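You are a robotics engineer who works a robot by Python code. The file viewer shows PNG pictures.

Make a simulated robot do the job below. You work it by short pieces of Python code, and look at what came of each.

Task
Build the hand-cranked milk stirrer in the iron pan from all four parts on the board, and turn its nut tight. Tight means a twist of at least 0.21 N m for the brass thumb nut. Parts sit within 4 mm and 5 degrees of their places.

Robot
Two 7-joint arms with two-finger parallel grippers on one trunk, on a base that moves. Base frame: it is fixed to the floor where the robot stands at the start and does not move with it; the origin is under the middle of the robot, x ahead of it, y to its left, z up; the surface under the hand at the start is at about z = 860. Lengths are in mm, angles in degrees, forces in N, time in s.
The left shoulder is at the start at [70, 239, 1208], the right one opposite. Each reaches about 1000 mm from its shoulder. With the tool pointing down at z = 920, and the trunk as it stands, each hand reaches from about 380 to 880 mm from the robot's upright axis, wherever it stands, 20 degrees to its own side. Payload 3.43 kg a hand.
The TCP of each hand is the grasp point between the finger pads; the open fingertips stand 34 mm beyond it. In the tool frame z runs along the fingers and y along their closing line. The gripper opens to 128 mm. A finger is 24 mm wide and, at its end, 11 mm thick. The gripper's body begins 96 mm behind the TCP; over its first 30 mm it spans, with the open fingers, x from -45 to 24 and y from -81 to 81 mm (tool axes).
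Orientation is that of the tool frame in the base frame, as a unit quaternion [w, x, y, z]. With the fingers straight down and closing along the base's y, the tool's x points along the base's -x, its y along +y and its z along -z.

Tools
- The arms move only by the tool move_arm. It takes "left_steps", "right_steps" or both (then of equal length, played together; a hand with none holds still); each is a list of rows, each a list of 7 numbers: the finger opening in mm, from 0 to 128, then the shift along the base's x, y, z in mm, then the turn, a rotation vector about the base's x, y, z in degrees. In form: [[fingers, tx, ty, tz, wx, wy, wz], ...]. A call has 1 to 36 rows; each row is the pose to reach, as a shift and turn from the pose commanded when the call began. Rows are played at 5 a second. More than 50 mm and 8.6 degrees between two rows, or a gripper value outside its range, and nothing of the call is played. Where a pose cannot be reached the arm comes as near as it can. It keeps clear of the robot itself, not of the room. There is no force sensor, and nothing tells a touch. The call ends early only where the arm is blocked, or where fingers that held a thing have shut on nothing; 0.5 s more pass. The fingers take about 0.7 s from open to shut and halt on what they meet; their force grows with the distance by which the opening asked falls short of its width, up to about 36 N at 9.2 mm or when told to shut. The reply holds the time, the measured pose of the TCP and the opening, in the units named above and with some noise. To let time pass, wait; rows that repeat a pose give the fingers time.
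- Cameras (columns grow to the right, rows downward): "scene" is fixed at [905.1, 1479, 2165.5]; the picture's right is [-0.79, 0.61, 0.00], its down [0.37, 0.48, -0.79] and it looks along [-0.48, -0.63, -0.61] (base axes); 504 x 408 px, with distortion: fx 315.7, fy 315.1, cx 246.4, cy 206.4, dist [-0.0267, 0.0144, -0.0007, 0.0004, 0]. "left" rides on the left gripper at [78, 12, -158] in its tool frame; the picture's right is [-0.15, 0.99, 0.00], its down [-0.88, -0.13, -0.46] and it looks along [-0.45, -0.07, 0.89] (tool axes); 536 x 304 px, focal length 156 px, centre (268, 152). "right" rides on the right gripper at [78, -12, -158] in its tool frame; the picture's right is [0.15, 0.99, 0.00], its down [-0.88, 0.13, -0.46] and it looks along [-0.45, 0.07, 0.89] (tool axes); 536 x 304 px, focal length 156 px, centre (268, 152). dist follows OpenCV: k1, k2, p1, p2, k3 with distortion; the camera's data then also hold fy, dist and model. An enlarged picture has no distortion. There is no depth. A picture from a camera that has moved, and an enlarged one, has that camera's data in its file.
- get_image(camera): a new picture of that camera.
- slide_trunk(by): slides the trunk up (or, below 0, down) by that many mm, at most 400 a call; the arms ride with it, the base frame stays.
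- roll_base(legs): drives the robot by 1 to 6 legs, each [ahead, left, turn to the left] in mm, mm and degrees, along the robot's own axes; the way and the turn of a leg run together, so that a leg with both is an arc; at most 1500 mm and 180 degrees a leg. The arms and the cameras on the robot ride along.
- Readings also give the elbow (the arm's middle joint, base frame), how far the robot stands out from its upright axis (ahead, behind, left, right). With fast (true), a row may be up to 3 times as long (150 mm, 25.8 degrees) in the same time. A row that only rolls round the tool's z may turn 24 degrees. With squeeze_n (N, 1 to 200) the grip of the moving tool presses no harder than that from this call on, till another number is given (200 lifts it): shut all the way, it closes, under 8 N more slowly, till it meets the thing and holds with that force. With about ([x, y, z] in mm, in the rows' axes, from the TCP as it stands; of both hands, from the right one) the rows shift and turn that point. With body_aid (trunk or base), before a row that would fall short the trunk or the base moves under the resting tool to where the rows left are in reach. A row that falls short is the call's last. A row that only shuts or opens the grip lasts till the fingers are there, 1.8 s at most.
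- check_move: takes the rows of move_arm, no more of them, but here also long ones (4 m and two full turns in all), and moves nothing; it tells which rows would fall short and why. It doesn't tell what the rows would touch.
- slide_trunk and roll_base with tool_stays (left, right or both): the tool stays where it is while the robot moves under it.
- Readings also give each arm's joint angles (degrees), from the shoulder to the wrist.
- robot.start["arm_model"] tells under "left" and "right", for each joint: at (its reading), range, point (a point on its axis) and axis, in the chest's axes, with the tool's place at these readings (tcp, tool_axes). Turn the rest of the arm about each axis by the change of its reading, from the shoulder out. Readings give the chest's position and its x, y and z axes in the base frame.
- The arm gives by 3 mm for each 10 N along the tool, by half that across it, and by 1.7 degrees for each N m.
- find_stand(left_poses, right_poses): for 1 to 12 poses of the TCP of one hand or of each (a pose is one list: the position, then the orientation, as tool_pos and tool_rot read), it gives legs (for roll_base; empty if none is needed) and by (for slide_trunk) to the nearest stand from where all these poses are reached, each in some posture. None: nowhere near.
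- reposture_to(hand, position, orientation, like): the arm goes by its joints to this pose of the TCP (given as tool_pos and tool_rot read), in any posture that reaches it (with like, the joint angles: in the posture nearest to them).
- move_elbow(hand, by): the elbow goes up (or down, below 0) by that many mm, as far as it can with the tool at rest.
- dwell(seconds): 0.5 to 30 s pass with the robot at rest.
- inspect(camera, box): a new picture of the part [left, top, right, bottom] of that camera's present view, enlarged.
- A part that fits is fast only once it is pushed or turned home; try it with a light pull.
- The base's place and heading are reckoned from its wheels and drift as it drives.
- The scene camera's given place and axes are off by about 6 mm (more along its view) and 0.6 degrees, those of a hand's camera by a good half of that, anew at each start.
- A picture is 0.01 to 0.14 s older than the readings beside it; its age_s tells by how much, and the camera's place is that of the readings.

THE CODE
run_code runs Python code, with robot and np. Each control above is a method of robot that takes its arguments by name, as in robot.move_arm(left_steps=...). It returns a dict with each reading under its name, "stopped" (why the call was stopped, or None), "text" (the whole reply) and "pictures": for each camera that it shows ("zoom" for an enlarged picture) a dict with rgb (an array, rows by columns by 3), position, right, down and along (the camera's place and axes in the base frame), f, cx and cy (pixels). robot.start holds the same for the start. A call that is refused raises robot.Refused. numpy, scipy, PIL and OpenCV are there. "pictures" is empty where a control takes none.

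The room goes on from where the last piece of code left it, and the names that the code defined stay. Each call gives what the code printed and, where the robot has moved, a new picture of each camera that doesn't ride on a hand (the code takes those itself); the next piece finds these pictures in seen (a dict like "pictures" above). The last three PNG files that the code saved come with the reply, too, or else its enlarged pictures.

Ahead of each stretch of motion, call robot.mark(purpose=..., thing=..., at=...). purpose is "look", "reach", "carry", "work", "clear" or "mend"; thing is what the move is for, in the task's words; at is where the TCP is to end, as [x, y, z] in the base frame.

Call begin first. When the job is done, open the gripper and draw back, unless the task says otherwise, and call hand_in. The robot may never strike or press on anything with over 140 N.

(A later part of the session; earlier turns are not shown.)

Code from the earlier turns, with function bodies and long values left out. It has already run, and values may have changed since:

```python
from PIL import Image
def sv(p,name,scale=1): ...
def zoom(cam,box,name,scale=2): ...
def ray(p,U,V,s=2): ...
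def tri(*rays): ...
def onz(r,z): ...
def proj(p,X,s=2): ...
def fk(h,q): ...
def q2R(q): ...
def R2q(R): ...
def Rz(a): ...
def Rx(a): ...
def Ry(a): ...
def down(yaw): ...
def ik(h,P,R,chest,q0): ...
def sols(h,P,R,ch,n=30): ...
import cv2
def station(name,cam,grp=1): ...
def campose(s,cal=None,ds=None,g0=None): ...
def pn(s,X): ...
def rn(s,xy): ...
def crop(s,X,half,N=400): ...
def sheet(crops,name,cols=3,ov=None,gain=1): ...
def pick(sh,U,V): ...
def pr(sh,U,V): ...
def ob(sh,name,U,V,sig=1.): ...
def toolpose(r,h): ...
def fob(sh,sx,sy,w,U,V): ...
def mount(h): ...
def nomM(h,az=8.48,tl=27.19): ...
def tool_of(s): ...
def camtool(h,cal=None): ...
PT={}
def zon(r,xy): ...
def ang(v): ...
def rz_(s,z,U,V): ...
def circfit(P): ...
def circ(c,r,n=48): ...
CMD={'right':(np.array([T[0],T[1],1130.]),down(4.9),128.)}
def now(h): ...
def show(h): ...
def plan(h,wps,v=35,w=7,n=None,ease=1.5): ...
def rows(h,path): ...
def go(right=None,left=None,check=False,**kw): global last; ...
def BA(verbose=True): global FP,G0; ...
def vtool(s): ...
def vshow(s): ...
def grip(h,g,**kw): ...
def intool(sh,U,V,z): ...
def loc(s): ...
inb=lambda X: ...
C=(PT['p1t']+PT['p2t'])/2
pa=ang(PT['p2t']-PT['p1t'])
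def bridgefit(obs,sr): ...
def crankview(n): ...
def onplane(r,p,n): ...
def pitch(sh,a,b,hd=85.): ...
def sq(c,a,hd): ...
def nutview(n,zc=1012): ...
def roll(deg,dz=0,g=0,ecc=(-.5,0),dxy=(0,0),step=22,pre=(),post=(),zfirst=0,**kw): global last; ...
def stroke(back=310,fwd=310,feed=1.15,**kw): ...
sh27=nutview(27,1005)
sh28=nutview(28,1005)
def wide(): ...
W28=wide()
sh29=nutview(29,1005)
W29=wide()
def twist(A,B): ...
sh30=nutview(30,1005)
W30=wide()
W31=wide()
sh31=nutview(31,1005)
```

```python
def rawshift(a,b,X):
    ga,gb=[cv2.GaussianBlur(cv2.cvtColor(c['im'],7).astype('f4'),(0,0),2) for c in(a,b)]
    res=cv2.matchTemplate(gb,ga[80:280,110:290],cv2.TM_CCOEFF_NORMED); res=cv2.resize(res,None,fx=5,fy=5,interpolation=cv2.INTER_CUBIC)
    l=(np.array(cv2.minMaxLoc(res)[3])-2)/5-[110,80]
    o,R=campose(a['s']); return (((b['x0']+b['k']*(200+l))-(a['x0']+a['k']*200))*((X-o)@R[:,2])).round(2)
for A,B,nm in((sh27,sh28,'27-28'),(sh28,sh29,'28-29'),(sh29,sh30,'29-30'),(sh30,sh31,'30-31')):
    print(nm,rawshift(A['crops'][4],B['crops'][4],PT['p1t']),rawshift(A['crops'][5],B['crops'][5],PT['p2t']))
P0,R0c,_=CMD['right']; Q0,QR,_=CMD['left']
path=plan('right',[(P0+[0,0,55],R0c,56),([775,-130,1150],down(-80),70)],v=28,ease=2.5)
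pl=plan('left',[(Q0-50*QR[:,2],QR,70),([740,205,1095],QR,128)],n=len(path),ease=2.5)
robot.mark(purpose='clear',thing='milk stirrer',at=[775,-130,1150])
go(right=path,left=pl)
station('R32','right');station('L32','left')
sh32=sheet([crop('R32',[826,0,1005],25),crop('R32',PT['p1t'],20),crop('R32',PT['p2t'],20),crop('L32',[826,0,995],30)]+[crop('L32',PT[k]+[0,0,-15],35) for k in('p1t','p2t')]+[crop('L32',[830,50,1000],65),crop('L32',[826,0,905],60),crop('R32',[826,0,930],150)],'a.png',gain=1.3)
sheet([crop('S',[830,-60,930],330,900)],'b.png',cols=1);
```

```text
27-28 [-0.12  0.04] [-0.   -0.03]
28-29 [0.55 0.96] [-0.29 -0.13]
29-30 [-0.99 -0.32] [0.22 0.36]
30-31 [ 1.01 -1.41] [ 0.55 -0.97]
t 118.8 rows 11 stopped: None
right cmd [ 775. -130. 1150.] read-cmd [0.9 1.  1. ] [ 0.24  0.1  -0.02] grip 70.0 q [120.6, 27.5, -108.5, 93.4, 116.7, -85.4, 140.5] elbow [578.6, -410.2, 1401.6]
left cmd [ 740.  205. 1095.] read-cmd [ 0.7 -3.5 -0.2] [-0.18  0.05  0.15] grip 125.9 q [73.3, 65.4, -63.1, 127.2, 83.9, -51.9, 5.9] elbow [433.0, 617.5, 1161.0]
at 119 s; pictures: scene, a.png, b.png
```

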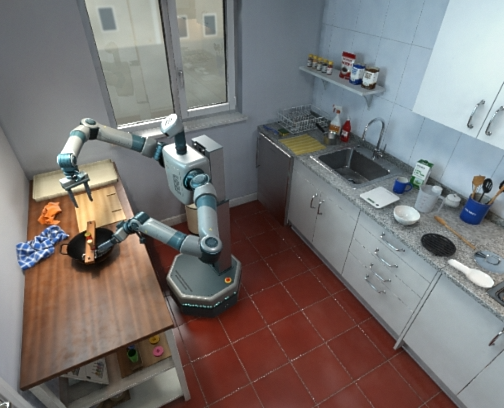

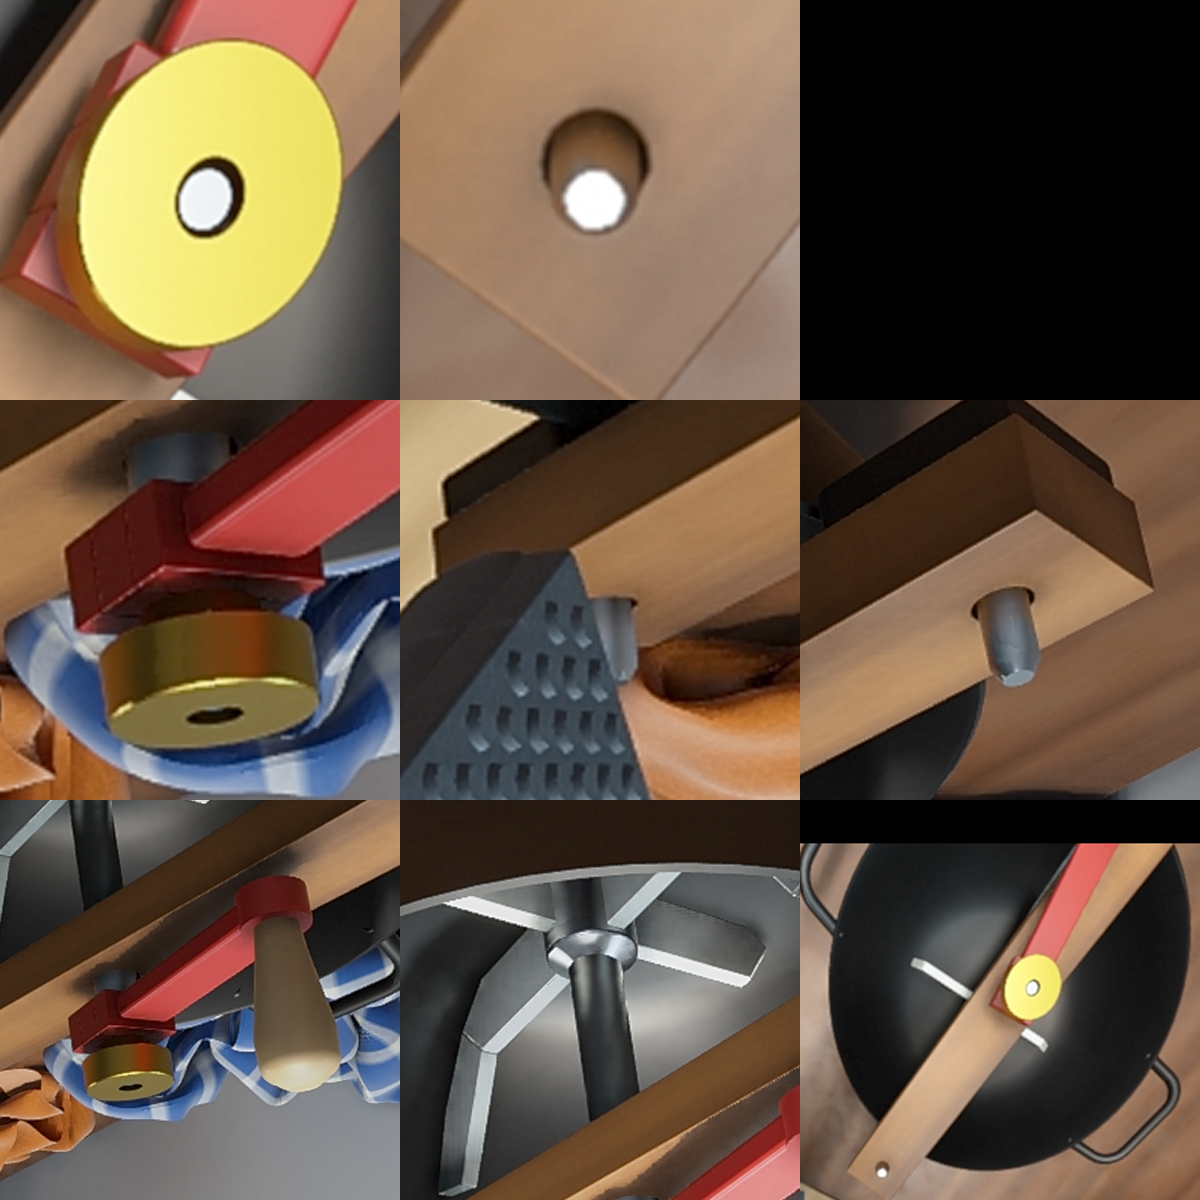

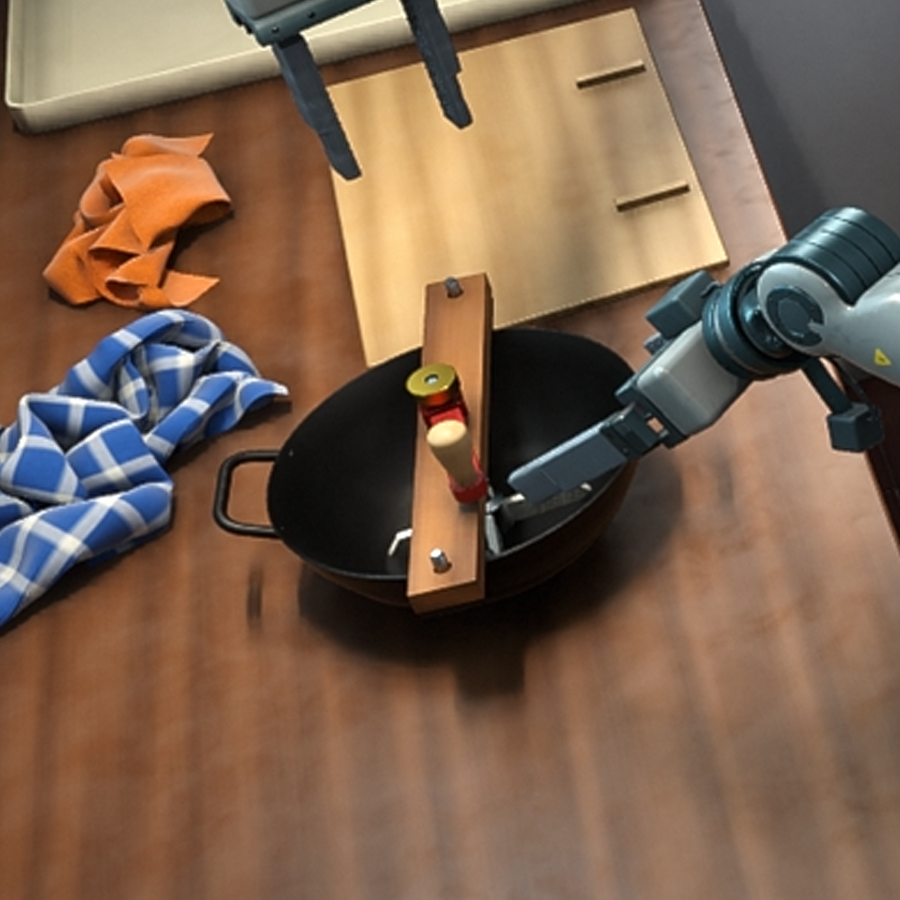

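```python
for n,U,V in [('p1t',595,201),('p2t',1018,678),('p1t',618,680)]: ob(sh32,n,U,V)
loc('R32');loc('L32')
print('centre',C.round(1),'nut top',tri(pr(sh32,210,197),pr(sh32,215,715)))
print('paddle hub (z, off-axis)',zon(pr(sh32,592,953),C))
n=Rz(0)@[0,0,1]
a,b=onz(pr(sh32,1049,952),991.5),onz(pr(sh32,1098,845),991.5); hd=ang(b-a); print('crank heading',hd,pitch(sh32,(125,1013),(240,928),hd))
print('bridge top',zon(pr(sh32,1003,604),PT['p2t']))
```

```text
R32 res [ 0.1 -0. ]
R32 seen tool [ 776.39 -129.31 1150.89] minus cmd [1.39 0.69 0.89] [ 0.31  0.22 -0.  ]
L32 res [ 0.7 -0.1 -1.1  0.3]
L32 seen tool [ 740.81  203.13 1095.31] minus cmd [ 0.81 -1.87  0.31] [-0.2   0.08  0.25]
centre [825.9   0.  985.9] nut top (array([ 825.3,   -0.7, 1013.2]), [0.1, 0.1])
paddle hub (z, off-axis) (np.float64(889.1), 1.2)
crank heading 87.78 (array([ 16. ,   8. , -18.8]), array([ 91.4,   8. , -15.5]), 2.49)
bridge top (np.float64(971.7), 0.0)
at 119 s; pictures: none, as the robot has not moved
```

Request:
hand_in()

```text
Handed in.
```

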